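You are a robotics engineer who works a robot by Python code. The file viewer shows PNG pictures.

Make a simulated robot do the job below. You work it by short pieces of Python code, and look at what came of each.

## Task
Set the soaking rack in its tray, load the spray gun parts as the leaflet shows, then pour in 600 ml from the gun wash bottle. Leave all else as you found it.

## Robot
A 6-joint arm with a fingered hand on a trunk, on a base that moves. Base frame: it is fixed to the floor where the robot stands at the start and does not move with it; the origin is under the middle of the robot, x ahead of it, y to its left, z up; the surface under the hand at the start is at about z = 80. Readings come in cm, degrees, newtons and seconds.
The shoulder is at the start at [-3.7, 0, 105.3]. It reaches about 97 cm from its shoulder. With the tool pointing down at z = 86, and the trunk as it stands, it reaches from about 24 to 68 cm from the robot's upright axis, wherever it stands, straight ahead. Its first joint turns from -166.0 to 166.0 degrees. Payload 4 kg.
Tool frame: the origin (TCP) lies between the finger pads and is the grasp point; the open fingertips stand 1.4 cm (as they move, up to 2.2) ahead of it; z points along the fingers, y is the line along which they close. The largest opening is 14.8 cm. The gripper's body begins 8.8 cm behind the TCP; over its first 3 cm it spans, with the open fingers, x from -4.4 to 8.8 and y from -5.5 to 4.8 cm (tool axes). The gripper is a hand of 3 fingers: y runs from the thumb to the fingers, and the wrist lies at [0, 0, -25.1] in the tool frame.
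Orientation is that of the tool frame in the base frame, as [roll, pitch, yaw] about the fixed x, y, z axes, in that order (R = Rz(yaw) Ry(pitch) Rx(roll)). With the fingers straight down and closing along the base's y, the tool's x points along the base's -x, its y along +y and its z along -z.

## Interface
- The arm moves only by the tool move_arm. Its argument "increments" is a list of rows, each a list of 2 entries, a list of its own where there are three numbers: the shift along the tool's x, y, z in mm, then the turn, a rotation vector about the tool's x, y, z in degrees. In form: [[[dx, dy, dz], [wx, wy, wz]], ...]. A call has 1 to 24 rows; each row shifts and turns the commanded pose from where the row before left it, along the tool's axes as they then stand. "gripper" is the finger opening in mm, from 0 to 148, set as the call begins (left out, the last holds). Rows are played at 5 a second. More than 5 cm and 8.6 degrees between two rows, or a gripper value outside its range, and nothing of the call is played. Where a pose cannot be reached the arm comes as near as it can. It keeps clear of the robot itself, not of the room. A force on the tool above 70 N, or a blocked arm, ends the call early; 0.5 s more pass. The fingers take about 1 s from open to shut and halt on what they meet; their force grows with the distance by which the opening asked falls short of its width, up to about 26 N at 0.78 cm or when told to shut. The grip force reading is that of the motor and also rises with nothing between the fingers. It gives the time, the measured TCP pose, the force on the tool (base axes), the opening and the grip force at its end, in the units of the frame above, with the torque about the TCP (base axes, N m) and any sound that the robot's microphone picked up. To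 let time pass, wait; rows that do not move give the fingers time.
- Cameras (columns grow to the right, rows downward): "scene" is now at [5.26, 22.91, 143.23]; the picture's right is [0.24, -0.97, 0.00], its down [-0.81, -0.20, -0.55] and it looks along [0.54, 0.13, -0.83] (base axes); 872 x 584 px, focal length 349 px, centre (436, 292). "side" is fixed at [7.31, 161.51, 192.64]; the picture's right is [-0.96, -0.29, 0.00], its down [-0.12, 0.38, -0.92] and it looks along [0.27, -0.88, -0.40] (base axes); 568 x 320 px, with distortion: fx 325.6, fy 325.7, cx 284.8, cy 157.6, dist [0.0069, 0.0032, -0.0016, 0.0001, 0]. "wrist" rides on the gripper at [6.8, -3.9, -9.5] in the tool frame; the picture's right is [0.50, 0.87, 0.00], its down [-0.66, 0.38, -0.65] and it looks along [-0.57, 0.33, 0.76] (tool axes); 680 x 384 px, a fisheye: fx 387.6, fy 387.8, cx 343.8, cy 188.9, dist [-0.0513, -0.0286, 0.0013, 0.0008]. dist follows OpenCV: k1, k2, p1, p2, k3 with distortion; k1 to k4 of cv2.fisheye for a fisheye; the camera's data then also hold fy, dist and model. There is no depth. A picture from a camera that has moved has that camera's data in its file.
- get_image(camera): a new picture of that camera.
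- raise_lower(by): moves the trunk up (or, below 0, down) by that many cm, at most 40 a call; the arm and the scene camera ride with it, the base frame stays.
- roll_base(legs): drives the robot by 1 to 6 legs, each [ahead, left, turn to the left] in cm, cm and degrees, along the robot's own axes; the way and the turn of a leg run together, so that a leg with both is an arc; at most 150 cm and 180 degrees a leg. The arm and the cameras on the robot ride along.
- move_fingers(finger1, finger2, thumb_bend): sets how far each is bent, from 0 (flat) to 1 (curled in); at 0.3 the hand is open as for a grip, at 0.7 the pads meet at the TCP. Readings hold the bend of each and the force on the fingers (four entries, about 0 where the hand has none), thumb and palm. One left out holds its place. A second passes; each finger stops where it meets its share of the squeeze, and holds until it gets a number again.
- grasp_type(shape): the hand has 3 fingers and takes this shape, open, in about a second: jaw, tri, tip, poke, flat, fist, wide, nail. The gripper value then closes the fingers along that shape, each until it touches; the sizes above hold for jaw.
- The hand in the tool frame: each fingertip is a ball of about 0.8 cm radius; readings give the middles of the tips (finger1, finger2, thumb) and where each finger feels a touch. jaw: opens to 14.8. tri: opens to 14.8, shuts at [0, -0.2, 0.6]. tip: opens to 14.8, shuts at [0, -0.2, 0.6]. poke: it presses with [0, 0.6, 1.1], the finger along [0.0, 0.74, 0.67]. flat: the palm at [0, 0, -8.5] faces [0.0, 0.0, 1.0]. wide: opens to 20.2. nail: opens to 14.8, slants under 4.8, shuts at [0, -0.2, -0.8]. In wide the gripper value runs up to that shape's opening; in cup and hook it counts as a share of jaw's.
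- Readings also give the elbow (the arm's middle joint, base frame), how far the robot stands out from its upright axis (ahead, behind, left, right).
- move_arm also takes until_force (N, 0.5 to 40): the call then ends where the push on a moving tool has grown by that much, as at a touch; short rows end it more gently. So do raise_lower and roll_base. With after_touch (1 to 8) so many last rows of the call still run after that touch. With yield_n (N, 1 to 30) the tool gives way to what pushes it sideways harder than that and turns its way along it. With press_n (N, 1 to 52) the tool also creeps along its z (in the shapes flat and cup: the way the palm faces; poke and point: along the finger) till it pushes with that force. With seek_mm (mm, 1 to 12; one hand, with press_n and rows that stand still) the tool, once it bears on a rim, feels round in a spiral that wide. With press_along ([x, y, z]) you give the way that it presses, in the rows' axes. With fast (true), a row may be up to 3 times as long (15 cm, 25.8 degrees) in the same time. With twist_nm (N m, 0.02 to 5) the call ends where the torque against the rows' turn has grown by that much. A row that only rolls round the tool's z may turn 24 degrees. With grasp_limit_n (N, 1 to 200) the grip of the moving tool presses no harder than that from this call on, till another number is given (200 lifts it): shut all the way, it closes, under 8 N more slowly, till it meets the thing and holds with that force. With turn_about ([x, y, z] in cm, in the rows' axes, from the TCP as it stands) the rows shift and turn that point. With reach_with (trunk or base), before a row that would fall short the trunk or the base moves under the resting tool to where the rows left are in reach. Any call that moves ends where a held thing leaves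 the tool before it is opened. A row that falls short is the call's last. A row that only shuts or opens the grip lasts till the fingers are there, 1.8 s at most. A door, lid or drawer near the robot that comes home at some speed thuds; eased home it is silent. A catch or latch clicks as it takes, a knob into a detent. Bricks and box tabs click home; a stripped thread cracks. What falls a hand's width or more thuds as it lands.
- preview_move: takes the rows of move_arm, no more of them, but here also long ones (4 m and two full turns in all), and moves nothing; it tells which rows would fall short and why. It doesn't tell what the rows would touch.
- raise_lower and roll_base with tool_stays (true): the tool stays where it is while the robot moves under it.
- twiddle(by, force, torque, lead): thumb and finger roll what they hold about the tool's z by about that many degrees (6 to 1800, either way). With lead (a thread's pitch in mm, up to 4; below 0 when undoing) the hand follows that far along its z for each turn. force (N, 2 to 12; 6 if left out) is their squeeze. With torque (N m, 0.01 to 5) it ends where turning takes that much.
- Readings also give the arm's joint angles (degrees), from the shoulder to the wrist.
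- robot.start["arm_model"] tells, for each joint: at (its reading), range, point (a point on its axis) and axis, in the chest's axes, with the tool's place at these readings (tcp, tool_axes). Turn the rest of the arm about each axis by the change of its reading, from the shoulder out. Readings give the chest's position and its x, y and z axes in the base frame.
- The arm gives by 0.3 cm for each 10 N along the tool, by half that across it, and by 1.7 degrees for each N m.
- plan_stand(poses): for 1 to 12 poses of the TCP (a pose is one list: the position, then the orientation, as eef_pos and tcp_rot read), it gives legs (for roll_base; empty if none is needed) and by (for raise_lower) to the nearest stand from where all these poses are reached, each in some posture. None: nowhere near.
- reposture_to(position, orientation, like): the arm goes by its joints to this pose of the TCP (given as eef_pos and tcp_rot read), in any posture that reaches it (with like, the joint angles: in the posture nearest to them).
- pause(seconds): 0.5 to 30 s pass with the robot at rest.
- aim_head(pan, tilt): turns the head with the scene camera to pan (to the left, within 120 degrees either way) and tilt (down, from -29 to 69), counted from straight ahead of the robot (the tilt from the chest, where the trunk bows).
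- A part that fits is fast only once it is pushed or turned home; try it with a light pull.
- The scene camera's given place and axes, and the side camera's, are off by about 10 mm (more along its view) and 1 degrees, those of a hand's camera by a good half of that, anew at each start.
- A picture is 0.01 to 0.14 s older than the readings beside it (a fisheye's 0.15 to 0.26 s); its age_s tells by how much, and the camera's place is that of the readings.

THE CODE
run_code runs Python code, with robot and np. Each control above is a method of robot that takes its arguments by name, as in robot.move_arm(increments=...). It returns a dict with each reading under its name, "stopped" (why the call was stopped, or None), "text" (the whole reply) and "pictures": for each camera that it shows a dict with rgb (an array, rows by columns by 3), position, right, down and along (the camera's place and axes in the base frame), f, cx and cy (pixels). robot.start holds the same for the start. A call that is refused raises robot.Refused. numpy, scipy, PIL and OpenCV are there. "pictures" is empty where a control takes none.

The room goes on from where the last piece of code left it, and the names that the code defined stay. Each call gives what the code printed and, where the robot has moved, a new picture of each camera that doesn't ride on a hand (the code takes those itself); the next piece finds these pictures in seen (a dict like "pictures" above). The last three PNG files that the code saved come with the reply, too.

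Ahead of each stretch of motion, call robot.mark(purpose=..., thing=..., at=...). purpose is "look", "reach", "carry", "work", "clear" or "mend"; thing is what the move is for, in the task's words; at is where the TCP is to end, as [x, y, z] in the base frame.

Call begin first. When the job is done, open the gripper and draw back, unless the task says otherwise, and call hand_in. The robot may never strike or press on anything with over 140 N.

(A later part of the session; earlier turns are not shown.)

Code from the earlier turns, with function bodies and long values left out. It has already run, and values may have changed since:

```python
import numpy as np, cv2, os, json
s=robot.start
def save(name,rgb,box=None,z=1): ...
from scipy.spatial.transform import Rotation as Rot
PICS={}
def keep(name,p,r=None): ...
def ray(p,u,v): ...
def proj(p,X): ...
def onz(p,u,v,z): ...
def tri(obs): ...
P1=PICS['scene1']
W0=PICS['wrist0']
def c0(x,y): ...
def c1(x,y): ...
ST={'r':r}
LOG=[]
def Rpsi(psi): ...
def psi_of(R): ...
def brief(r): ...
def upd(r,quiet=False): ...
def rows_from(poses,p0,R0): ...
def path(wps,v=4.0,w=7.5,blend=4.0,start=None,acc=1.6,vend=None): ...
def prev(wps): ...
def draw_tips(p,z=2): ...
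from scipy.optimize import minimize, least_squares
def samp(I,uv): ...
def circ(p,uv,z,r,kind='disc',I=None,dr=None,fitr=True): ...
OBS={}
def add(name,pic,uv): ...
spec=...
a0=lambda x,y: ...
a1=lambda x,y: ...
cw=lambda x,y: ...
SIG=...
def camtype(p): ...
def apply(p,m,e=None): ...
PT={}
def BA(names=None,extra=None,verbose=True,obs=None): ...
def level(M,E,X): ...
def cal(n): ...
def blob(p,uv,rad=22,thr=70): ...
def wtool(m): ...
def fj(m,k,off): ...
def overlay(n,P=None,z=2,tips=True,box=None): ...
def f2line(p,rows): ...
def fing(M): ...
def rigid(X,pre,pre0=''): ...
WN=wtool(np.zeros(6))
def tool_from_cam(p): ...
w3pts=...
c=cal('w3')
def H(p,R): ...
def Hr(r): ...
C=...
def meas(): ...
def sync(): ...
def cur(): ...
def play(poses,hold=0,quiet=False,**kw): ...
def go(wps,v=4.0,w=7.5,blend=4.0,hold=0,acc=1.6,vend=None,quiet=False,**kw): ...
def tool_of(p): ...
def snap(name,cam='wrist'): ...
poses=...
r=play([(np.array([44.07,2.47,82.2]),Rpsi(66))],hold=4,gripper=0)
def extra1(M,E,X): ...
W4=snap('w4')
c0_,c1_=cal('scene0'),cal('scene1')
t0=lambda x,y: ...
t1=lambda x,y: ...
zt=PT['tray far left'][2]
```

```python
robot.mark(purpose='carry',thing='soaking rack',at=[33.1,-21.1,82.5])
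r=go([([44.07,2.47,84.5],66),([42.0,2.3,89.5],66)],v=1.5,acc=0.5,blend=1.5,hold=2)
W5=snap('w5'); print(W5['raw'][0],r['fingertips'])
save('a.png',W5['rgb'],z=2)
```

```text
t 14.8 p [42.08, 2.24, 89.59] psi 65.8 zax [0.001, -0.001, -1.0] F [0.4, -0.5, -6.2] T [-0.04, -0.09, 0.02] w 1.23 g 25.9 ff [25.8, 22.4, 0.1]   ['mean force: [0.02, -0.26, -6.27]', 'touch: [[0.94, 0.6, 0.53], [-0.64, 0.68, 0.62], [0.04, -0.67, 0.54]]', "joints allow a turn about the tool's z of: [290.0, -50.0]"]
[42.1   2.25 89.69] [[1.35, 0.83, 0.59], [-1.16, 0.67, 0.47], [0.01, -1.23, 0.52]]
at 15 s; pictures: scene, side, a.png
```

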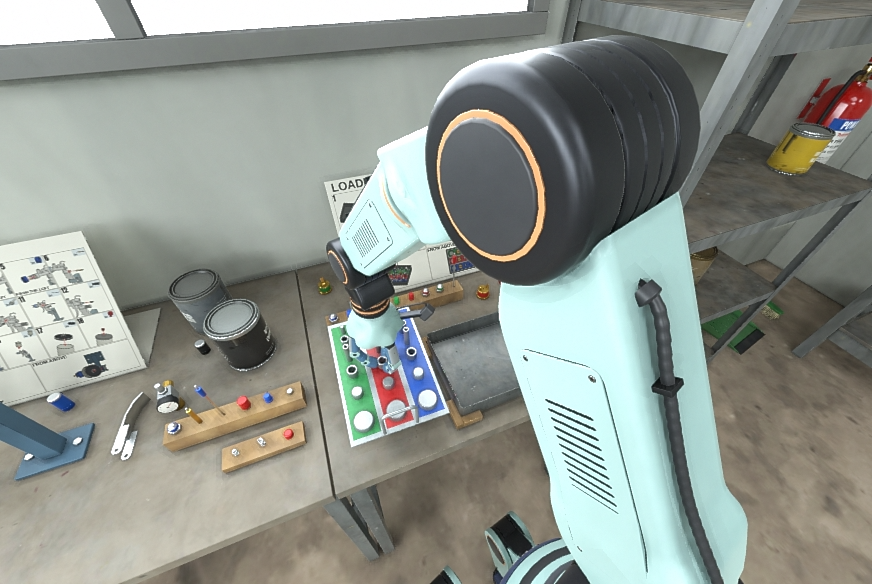

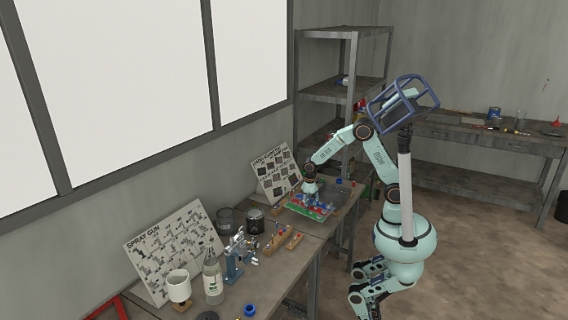

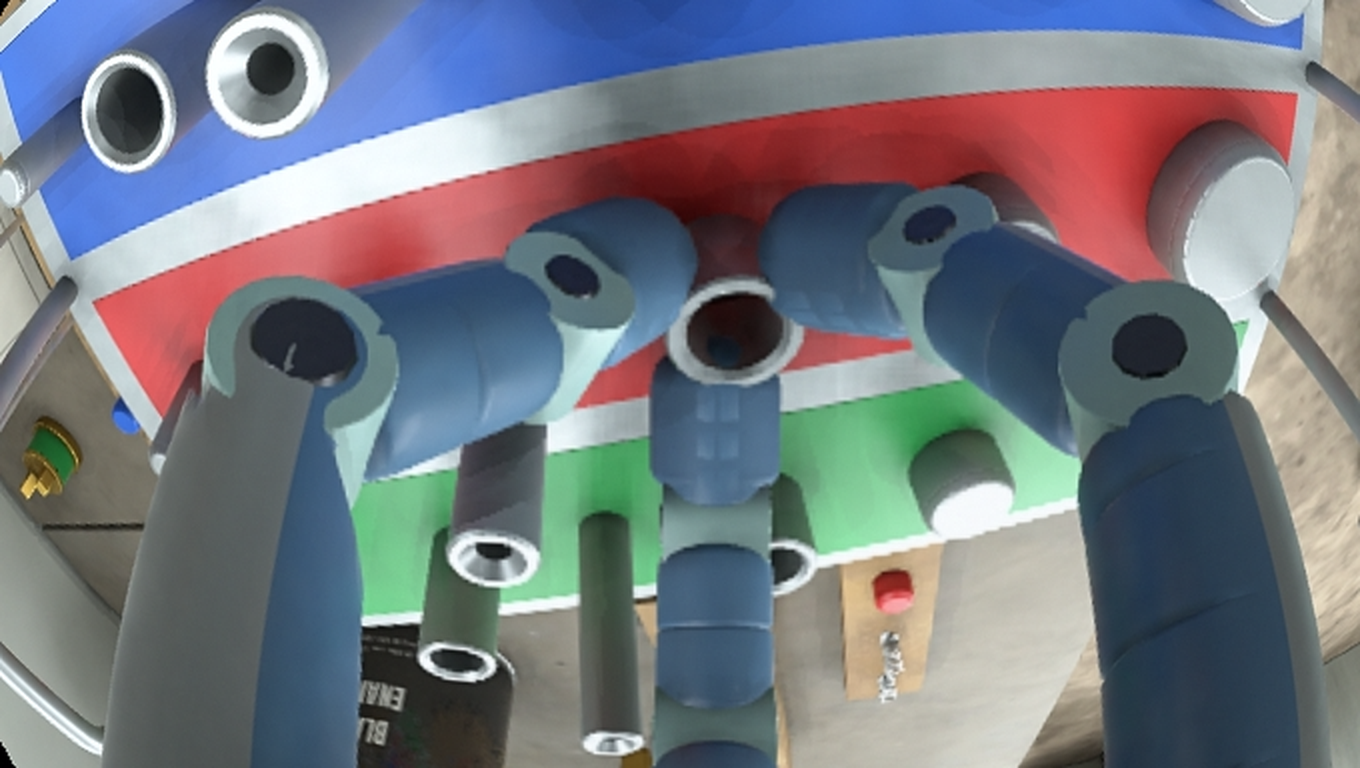

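```python
types=['big','mid','sock','tube','sock2','pin']
d=sum(PT[c+' pin']-PT[c+' big'] for c in 'grb'); yaw0=np.degrees(np.arctan2(d[1],d[0])); Rz=lambda a:Rot.from_euler('z',a,degrees=True).as_matrix()
O=PT['r sock'].copy(); O[2]=80.52
for t in types: print(t,[Rz(-yaw0)@(PT[c+' '+t]-O) for c in 'grb'])
for k in ['rack far left','rack far right','rack near left']: print(k,Rz(-yaw0)@(PT[k]-O))
RM={}
lane=np.mean([(Rz(-yaw0)@(PT['g '+t]-PT['b '+t]))[1]/2 for t in types])
for t in types:
    m=np.mean([Rz(-yaw0)@(PT[c+' '+t]-O) for c in 'grb'],0)
    for c,v in zip('grb',(lane,0,-lane)): RM[c+' '+t]=np.array([m[0],v,m[2]])
print(yaw0,lane)
def fitpose(p,obs,T0):
    def f(x):
        R=Rot.from_rotvec(x[3:]).as_matrix()@T0[:3,:3]; t=T0[:3,3]+x[:3]
        return np.concatenate([proj(p,R@RM[k]+t)-uv for k,uv in obs.items()])
    o=least_squares(f,np.zeros(6),loss='soft_l1'); x=o.x
    return H(T0[:3,3]+x[:3],Rot.from_rotvec(x[3:]).as_matrix()@T0[:3,:3]),o.fun
c=cal('w5')
ob={'b tube':(268,73),'b sock2':(128,112),'b pin':(12,187),'r big':(1238,227),'r sock':(735,331),'r tube':(493,558),'g sock2':(457,662),'g tube':(613,742),'g mid':(972,508)}
T,e=fitpose(c,{k:np.array(cw(*v)) for k,v in ob.items()},H([42.1,2.25,87.9],Rz(-15.6)))
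print(T[:3,3],Rot.from_matrix(T[:3,:3]).as_euler('xyz',degrees=True),e)
TH_RACK=np.linalg.inv(H(*W5['raw']))@T
```

```text
big [array([-9.72,  5.83,  1.21]), array([-9.74,  0.06,  1.2 ]), array([-9.66, -5.81,  1.2 ])]
mid [array([-4.3 ,  5.82,  1.39]), array([-4.31,  0.03,  1.4 ]), array([-4.26, -5.81,  1.4 ])]
sock [array([0.01, 5.8 , 1.81]), array([0.  , 0.  , 1.81]), array([-0.  , -5.8 ,  1.81])]
tube [array([3.25, 5.82, 4.96]), array([3.24, 0.01, 4.96]), array([ 3.25, -5.8 ,  4.96])]
sock2 [array([6.34, 5.81, 2.94]), array([ 6.35, -0.  ,  2.94]), array([ 6.35, -5.8 ,  2.94])]
pin [array([9.88, 5.85, 2.17]), array([9.84, 0.01, 2.17]), array([ 9.89, -5.79,  2.18])]
rack far left [12.47  8.68  0.  ]
rack far right [12.52 -8.78  0.01]
rack near left [-12.96   8.79   0.01]
-14.717959717760637 5.811675398379236
[42.    2.37 87.98] [ -0.49  -5.79 -15.4 ] [-0.47 -0.1  -0.73  0.56  0.39 -1.46 -0.17 -0.05  0.28  1.87  0.78 -0.93  0.08  0.33  0.28 -0.15 -0.54 -0.06]
at 15 s; pictures: none, as the robot has not moved
```

```python
def rack_to(pos,yaw):
    T=H(pos,Rz(yaw))@np.linalg.inv(TH_RACK); return T[:3,3],T[:3,:3]
r=go([rack_to([38.2,-8.5,88.3],-55),rack_to([33.12,-21.16,87.2],-103.5)],v=2.5,w=6,acc=0.7,hold=2)
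W6=snap('w6'); P6=snap('s6','scene')
def rackfit(n,T0,keys,show=True):
    p=cal(n); T=T0
    for it in range(2):
        ob={}
        for k in keys:
            t=k.split()[1]; X=T[:3,:3]@RM[k]+T[:3,3]; uv0=proj(p,X)
            if not(4<uv0[0]<p['rgb'].shape[1]-4 and 4<uv0[1]<p['rgb'].shape[0]-4): continue
            px=np.linalg.norm(X-p['position'])/p['f']
            uv,rr,sc=circ(p,uv0,X[2],{'big':1.58,'mid':.89,'sock':.83,'tube':.44,'sock2':.68,'pin':.33}[t],spec[t][2],dr=max(px*.9,0.07),fitr=False); ob[k]=uv
        T,e=fitpose(p,ob,T)
    if show: print(n,T[:3,3],Rot.from_matrix(T[:3,:3]).as_euler('xyz',degrees=True),np.round(e,1).tolist())
    return T
KW=['b tube','b sock2','b pin','r big','r sock','r tube','g sock2','g tube','g mid']
T6=rackfit('w6',H(*W6['raw'])@TH_RACK,KW)
overlay('w6',{k:T6[:3,:3]@v+T6[:3,3] for k,v in RM.items()},tips=False).save('a.png')
TRAY={'FL':(45.32,-10.1),'FR':(39.15,-36.23),'NR':(20.98,-31.78),'NL':(27.23,-5.65)}
CORN={'a':(12.5,8.73,0),'b':(12.5,-8.73,0),'c':(-12.95,8.73,0),'d':(-12.95,-8.73,0)}
overlay('s6',{**{k:T6[:3,:3]@np.array(v)+T6[:3,3] for k,v in {**RM,**CORN}.items()},**{k:[*v,84.6] for k,v in TRAY.items()}},z=6,tips=False,box=(405,280,610,440)).save('b.png')
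```

```text
t 19.3 p [33.03, -21.41, 89.06] psi -21.8 zax [0.027, 0.09, -0.996] F [-0.3, 0.1, -6.7] T [-0.13, 0.04, -0.02] w 1.21 g 26.2 ff [26.8, 22.1, 0.0]   ['mean force: [-0.06, 0.06, -6.18]', 'touch: [[0.96, 0.55, 0.52], [-0.73, 0.63, 0.68], [0.07, -0.72, 0.61]]', "joints allow a turn about the tool's z of: [250.0, -80.0]"]
w6 [ 33.09 -21.07  87.48] [   0.27   -0.93 -103.03] [-0.1, 0.1, 1.4, 0.0, -2.2, 5.1, 0.6, -0.6, 2.7, -0.1, 0.1, -2.1, -1.6, 0.0, -0.6, -0.3, -0.2, 1.7]
at 19 s; pictures: scene, side, a.png, b.png
```

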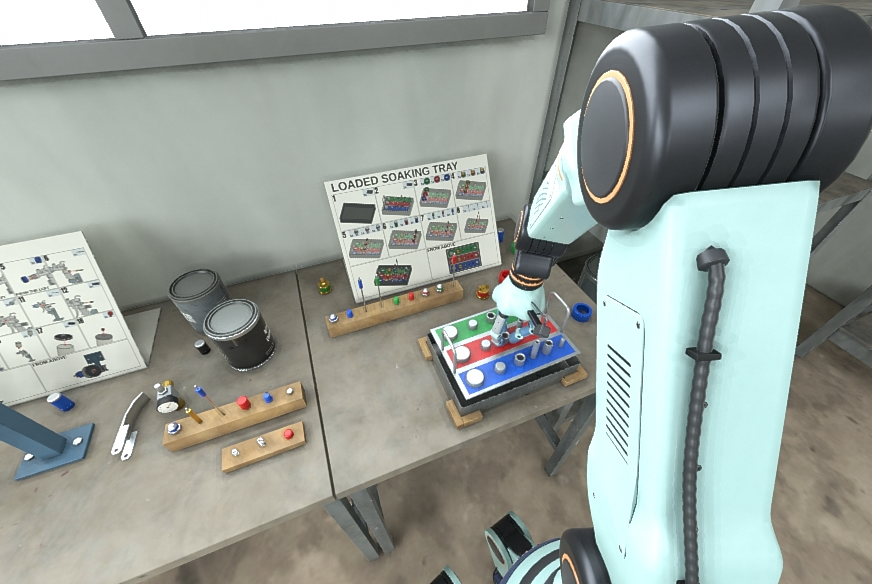

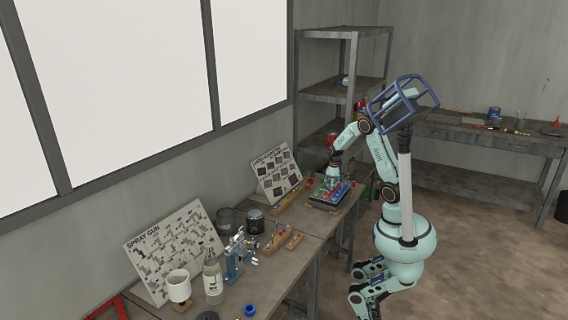

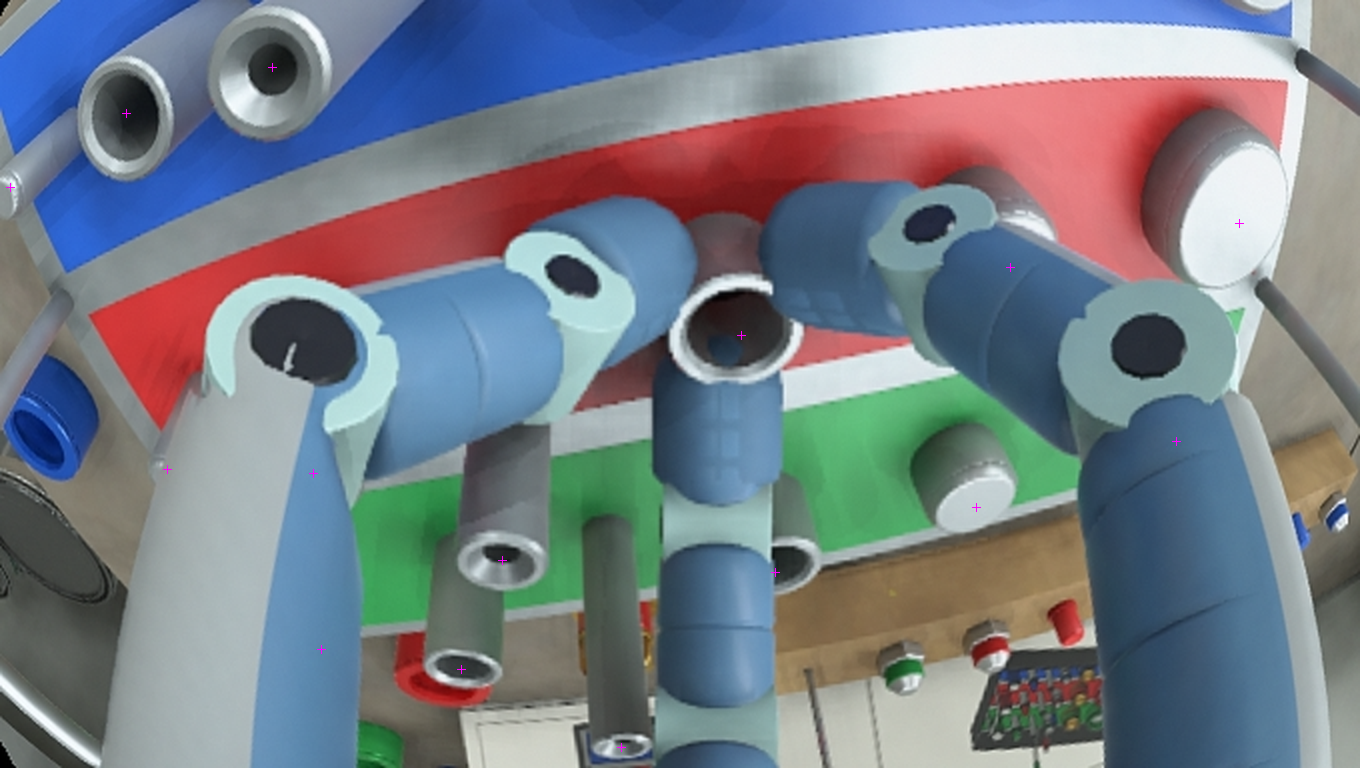

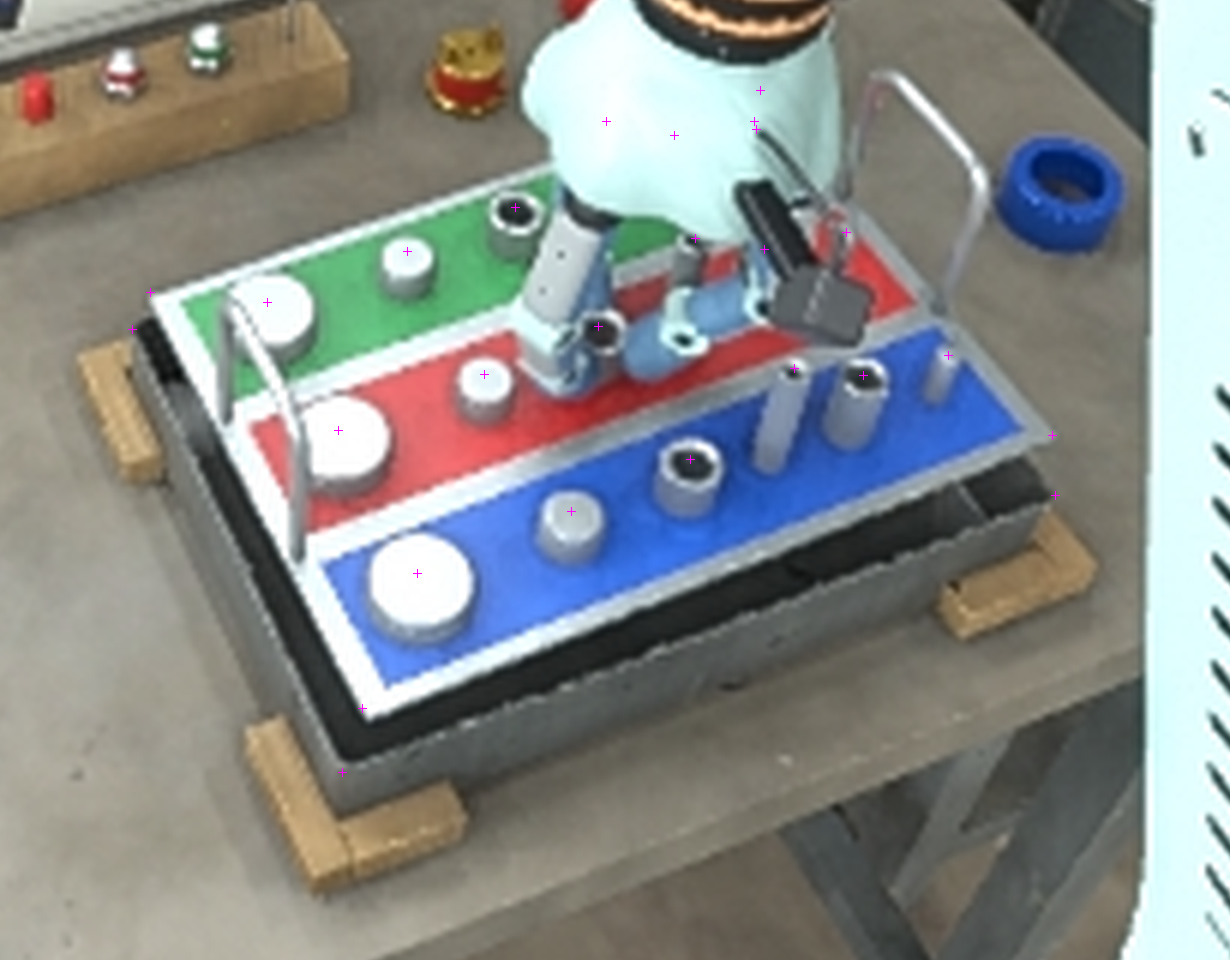

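```python
obw={'b tube':(270,72),'b sock2':(126,118),'b pin':(8,196),'r big':(1235,223),'r sock':(736,330),'r tube':(502,561),'g sock2':(463,668),'g tube':(621,747),'g mid':(976,506)}
cs=cal('s6'); obs_={}
for k in ['b big','b mid','b sock','b sock2','g mid','g sock','r mid','g big']:
    t=k.split()[1]; X=T6[:3,:3]@RM[k]+T6[:3,3]; uv0=proj(cs,X)+[0.3,1.0]
    obs_[k]=circ(cs,uv0,X[2],spec[t][1],spec[t][2])[0]; print(k,obs_[k]-proj(cs,X))
def fitpose2(views,T0):
    def f(x):
        R=Rot.from_rotvec(x[3:]).as_matrix()@T0[:3,:3]; t=T0[:3,3]+x[:3]
        return np.concatenate([(proj(p,R@RM[k]+t)-uv)/sg for p,ob,sg in views for k,uv in ob.items()])
    o=least_squares(f,np.zeros(6),loss='soft_l1'); x=o.x
    T=H(T0[:3,3]+x[:3],Rot.from_rotvec(x[3:]).as_matrix()@T0[:3,:3]); print(T[:3,3],Rot.from_matrix(T[:3,:3]).as_euler('xyz',degrees=True),np.round(o.fun,1).tolist()); return T
vw=(cal('w6'),{k:np.array(cw(*v)) for k,v in obw.items()},2.0); vs=(cs,obs_,0.4)
Ta=fitpose2([vw],T6); Tb=fitpose2([vs],T6); Tc=fitpose2([vw,vs],T6)
save('a.png',P6['rgb'],(318,148,508,310),6)
```

```text
b big [0.5  1.21]
b mid [0.22 0.9 ]
b sock [0.25 0.95]
b sock2 [0.11 0.5 ]
g mid [-0.15  1.05]
g sock [-0.02  0.83]
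r mid [0.1  0.97]
g big [0.74 1.18]
[ 33.1  -21.12  87.44] [   0.26   -1.24 -102.79] [-0.0, 0.2, -0.3, 0.1, 0.4, -0.8, 0.1, -0.9, 0.6, 1.2, -0.1, -0.2, -0.2, 0.5, 0.1, -0.2, -0.4, -0.1]
[ 33.08 -21.16  87.18] [   0.44   -1.48 -102.74] [-0.0, -0.0, 0.2, 0.2, -0.2, -0.4, -0.3, 0.1, 0.7, -0.1, 0.1, -0.0, 0.3, 0.1, -1.2, 0.2]
[ 33.06 -21.12  87.39] [   0.25   -1.59 -102.52] [0.1, -0.9, -0.5, -0.1, 0.2, -0.6, -0.5, -2.6, 0.5, 0.1, 0.3, -1.1, 0.2, 0.2, 0.8, -0.8, -0.3, -1.4, 0.3, -0.9, 0.6, -1.1, 0.2, -1.9, 0.1, -1.8, 0.4, -1.0, -0.2, -1.2, 0.3, -1.0, -1.5, -0.5]
at 19 s; pictures: a.png
```

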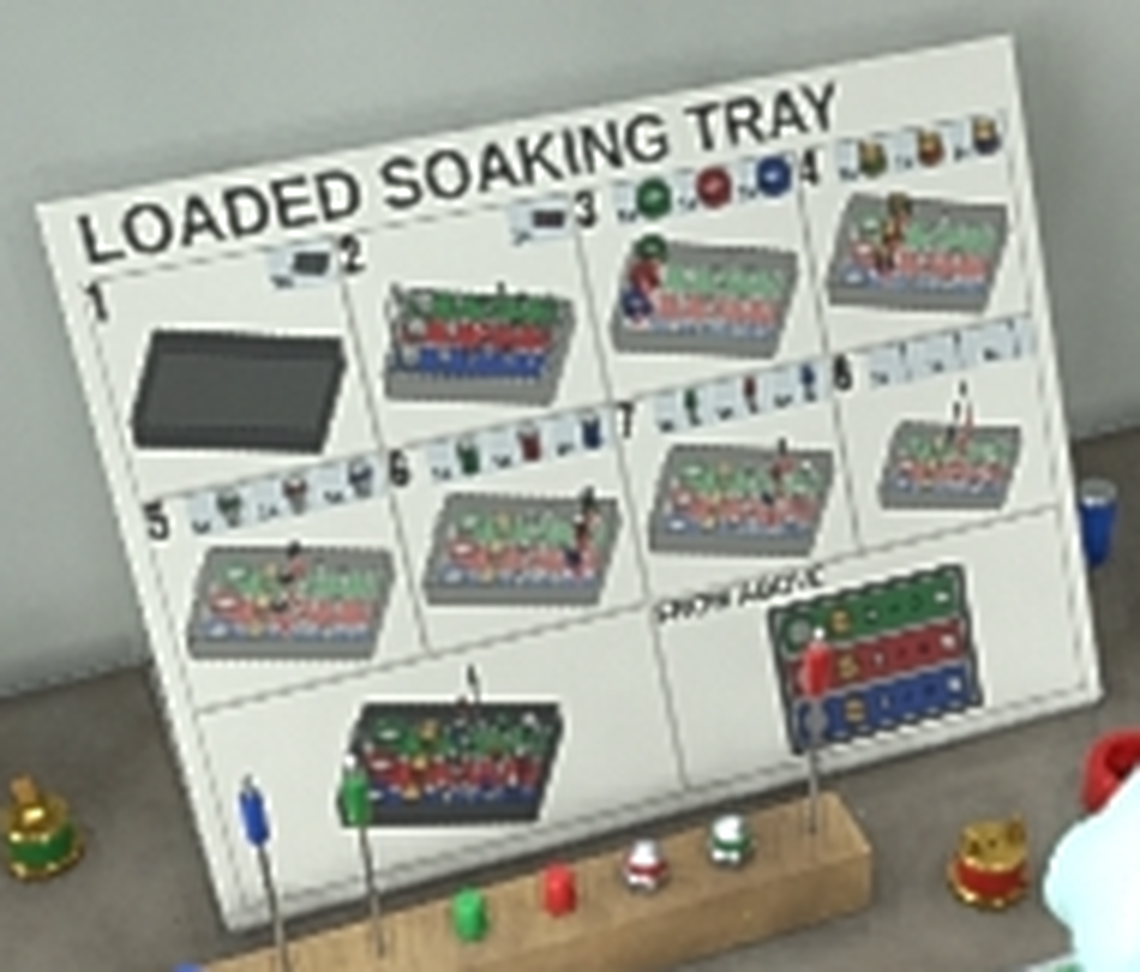

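```python
Tm=H([33.08,-21.13,87.35],Rot.from_euler('xyz',[0.3,-1.35,-102.75],degrees=True).as_matrix())
TH_RACK=np.linalg.inv(H(*cur()))@Tm
zs=[86.9,86.3,85.8,85.3,84.8,84.3,83.8,83.3,82.8,82.3,81.9,81.6,81.35,81.15,81.0,80.85,80.7,80.55,80.4,80.25]
poses=[rack_to([33.12,-21.16,z],-103.5) for z in zs]
r=play(poses,until_force=4.5)
W7=snap('w7'); P7=snap('s7','scene')
print((H(*W7['raw'])@TH_RACK)[:3,3])
save('a.png',P7['rgb'],(405,280,610,440),5)
```

```text
t 23.4 p [33.15, -21.56, 82.74] psi -22.9 zax [0.037, 0.109, -0.993] F [0.3, 0.2, -4.5] T [-0.14, 0.01, -0.08] w 1.21 g 25.7 ff [28.3, 22.2, 0.0] STOP stopped in row 18: the force on the tool changed by as much as was asked; the commanded pose now lies on the row's line, as far along as the tool got ['touch: [[0.9, 0.69, 0.53], [-0.68, 0.52, 0.61], [0.16, -0.72, 0.53]]', "joints allow a turn about the tool's z of: [260.0, -80.0]", "stopped in row 18: the force on the tool changed by as much as was asked; the commanded pose now lies on the row's line, as far along as the tool got"]
[ 33.27 -21.32  81.22]
at 23 s; pictures: scene, side, a.png
```

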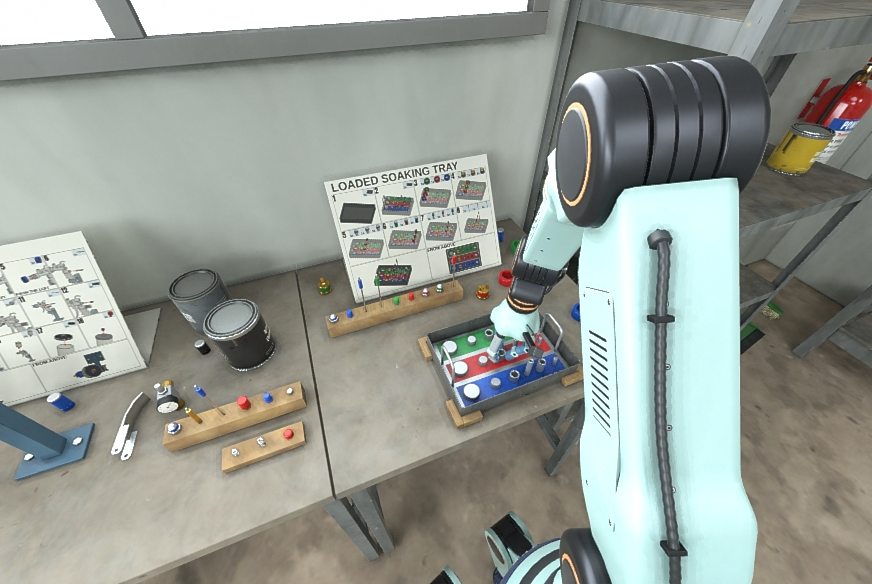

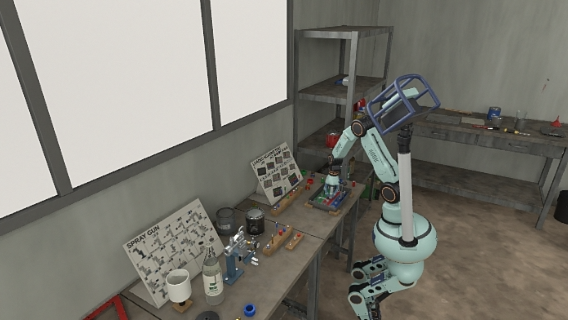

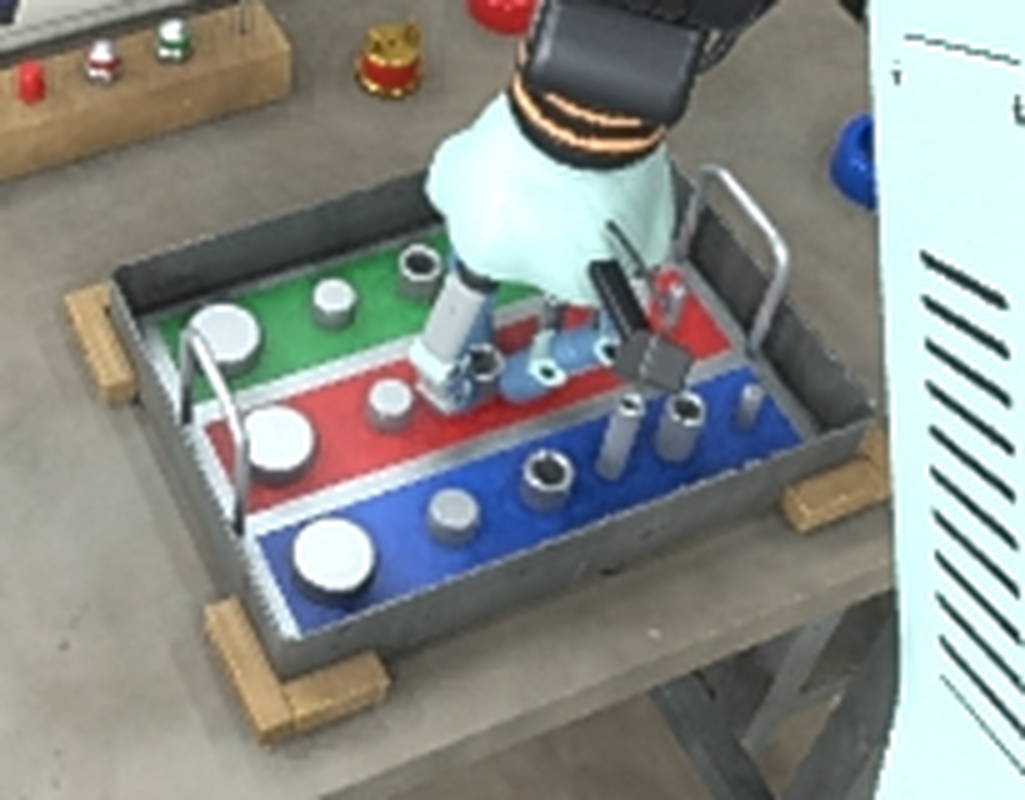

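```python
p,R=cur()
r=play([(p+[-0.05,0.05,-0.15],R),(p+[-0.08,0.08,-0.3],R)],hold=1)
robot.mark(purpose='clear',thing='soaking rack',at=[33.1,-21.3,99])
r=play([cur()],hold=1,gripper=28)
p,R=cur()
r=go([([p[0]-0.1,p[1]-0.3,88.5],R),([33.0,-23.0,100],-30)],v=3,acc=1.0,blend=2,hold=1)
W8=snap('w8'); P8=snap('s8','scene')
save('a.png',W8['rgb'],z=2)
save('b.png',P8['rgb'],(405,280,610,440),5)
```

```text
t 24.5 p [33.15, -21.56, 82.62] psi -22.9 zax [0.04, 0.109, -0.993] F [2.5, -1.4, 2.9] T [-0.12, 0.0, 0.01] w 1.22 g 26.2 ff [29.2, 24.3, 0.0]   ['touch: [[0.99, 0.62, 0.5], [-0.83, 0.59, 0.6], [0.03, -0.71, 0.54]]', "joints allow a turn about the tool's z of: [260.0, -80.0]"]
t 26.0 p [33.12, -21.54, 82.65] psi -22.9 zax [0.037, 0.109, -0.993] F [0.0, 0.2, 0.2] T [0.01, 0.04, 0.01] w 2.82 g 0.0 ff [0.0, 0.1, 0.0]   ['mean force: [0.12, -0.08, -0.59]', "joints allow a turn about the tool's z of: [260.0, -80.0]"]
t 28.2 p [33.08, -22.83, 99.88] psi -29.8 zax [-0.005, 0.005, -1.0] F [0.7, -0.1, 0.3] T [-0.02, 0.0, 0.01] w 2.76 g 0.0 ff [0.0, 0.1, 0.0]   ["joints allow a turn about the tool's z of: [240.0, -100.0]"]
at 28 s; pictures: scene, side, a.png, b.png
```

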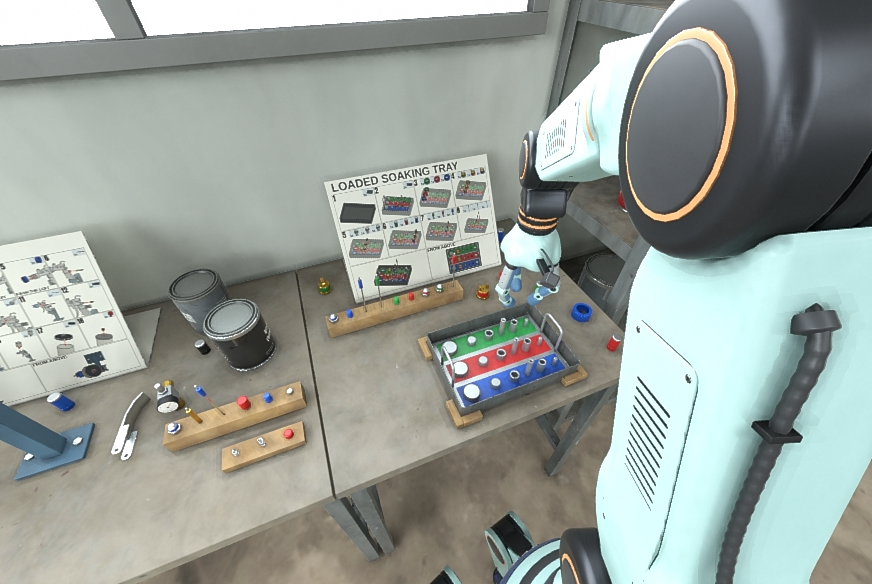

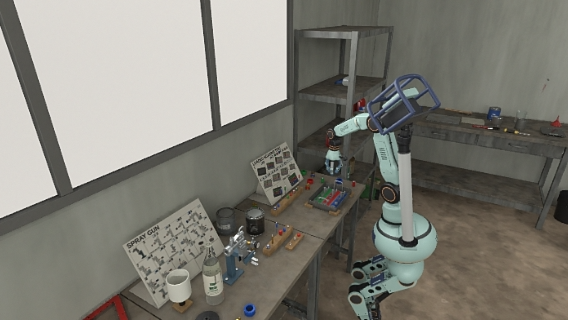

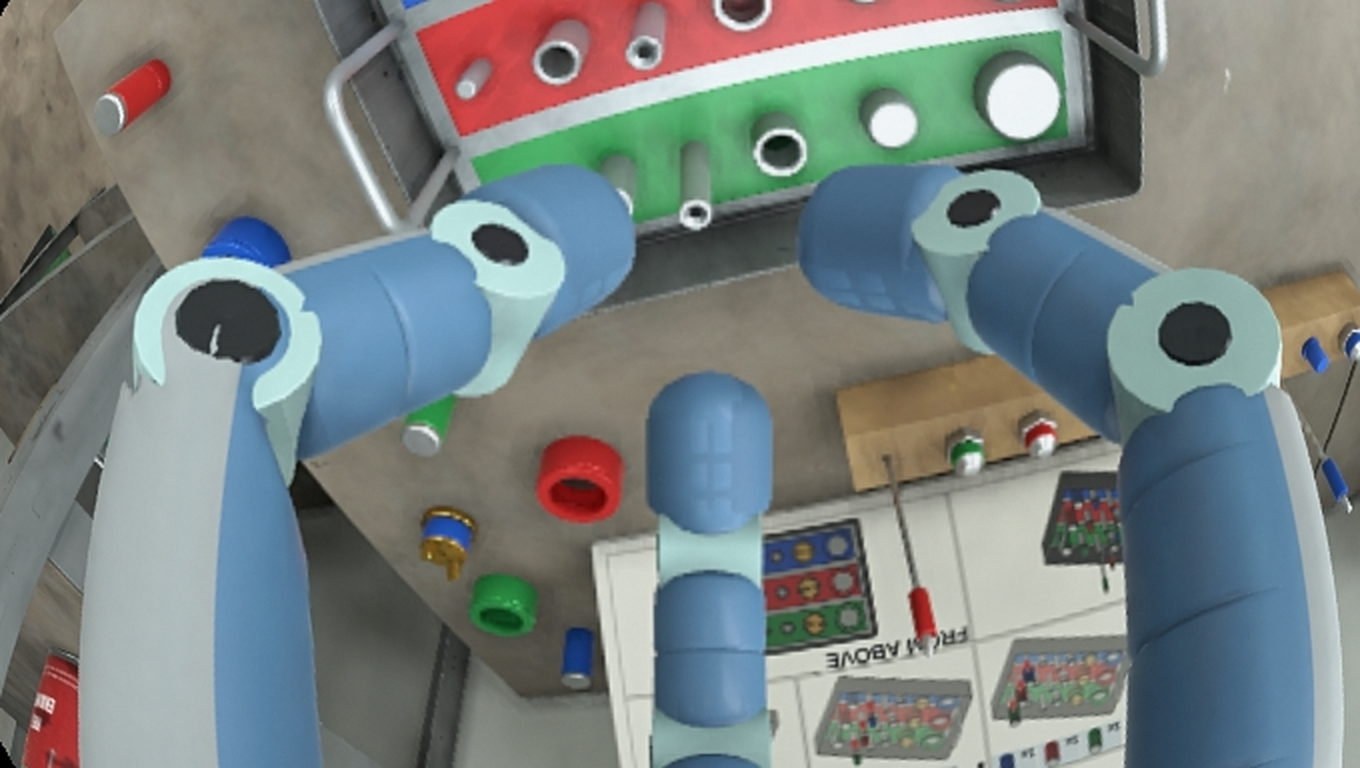

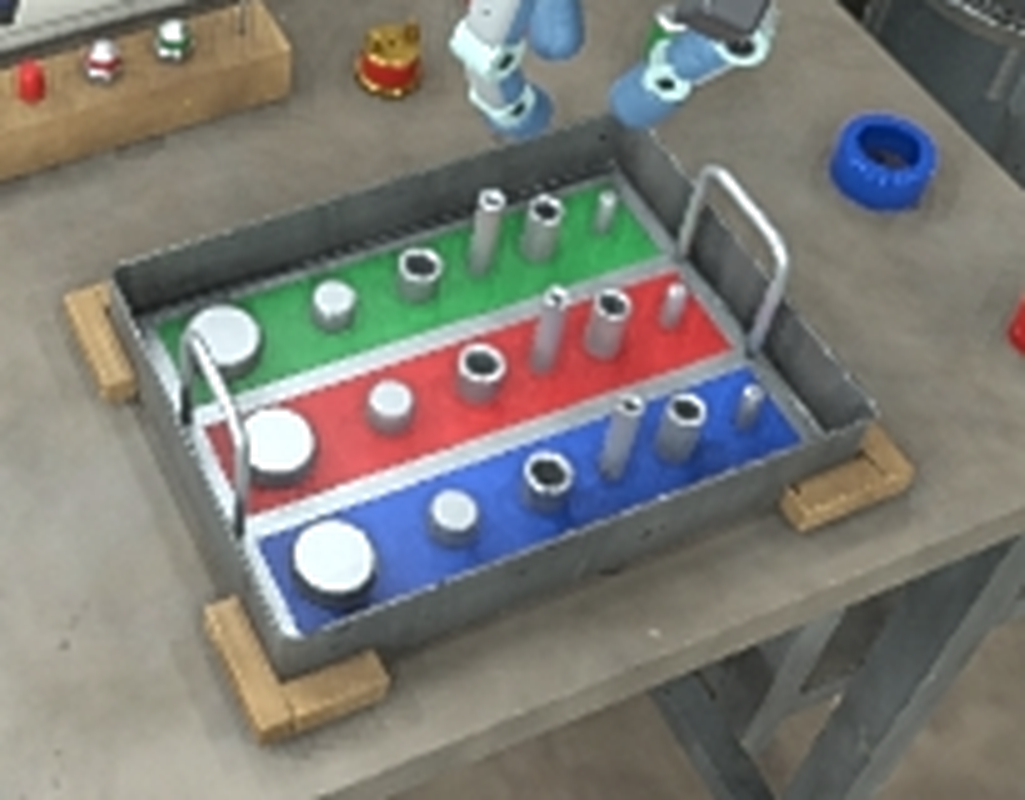

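```python
T0=H([33.2,-21.25,80.9],Rz(-103.3))
Tw=rackfit('w8',T0,['r pin','r sock2','r tube','g tube','g sock','g mid','g big'])
Ts=rackfit('s8',T0,[c+' '+t for c in 'grb' for t in ('mid','sock','sock2')]+['b big','g big'])
RAD={'big':1.58,'mid':.89,'sock':.83,'tube':.44,'sock2':.68,'pin':.33}
def addrack(n,T,keys,pre='n ',to=None):
    p=cal(n)
    for k in keys:
        t=k.split()[1]; X=T[:3,:3]@RM[k]+T[:3,3]; px=np.linalg.norm(X-p['position'])/p['f']
        uv,rr,sc=circ(p,proj(p,X),X[2],RAD[t],spec[t][2],dr=max(px*.9,0.07)); add(pre+k,to or n,uv)
addrack('w8',Tw,['r pin','r sock2','r tube','g tube','g sock','g mid','g big'])
addrack('s8',Ts,[c+' '+t for c in 'grb' for t in ('mid','sock','sock2','tube')]+['b big','g big'],to='scene1')
save('a.png',W8['rgb'][::-1,::-1],(340,20,500,200),6)
save('b.png',P1['rgb'],(470,220,630,360),7)
save('c.png',W8['rgb'][::-1,::-1],(60,0,360,220),4)
```

```text
w8 [ 33.18 -21.03  81.17] [  -0.15   -0.19 -104.73] [0.0, -0.6, -0.2, 0.3, -0.1, 0.0, 0.2, -0.1, 0.3, 0.3, -0.1, 0.1, -0.1, -0.2]
s8 [ 33.11 -21.19  80.98] [   0.04    0.12 -104.4 ] [0.1, -0.0, -0.1, -0.1, -0.1, -0.0, -0.1, -0.1, -0.1, 0.1, 0.1, 0.1, 0.1, 0.1, 0.2, -0.1, -0.0, -0.0, -0.1, -0.0, 0.1, 0.1]
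at 28 s; pictures: a.png, b.png, c.png
```

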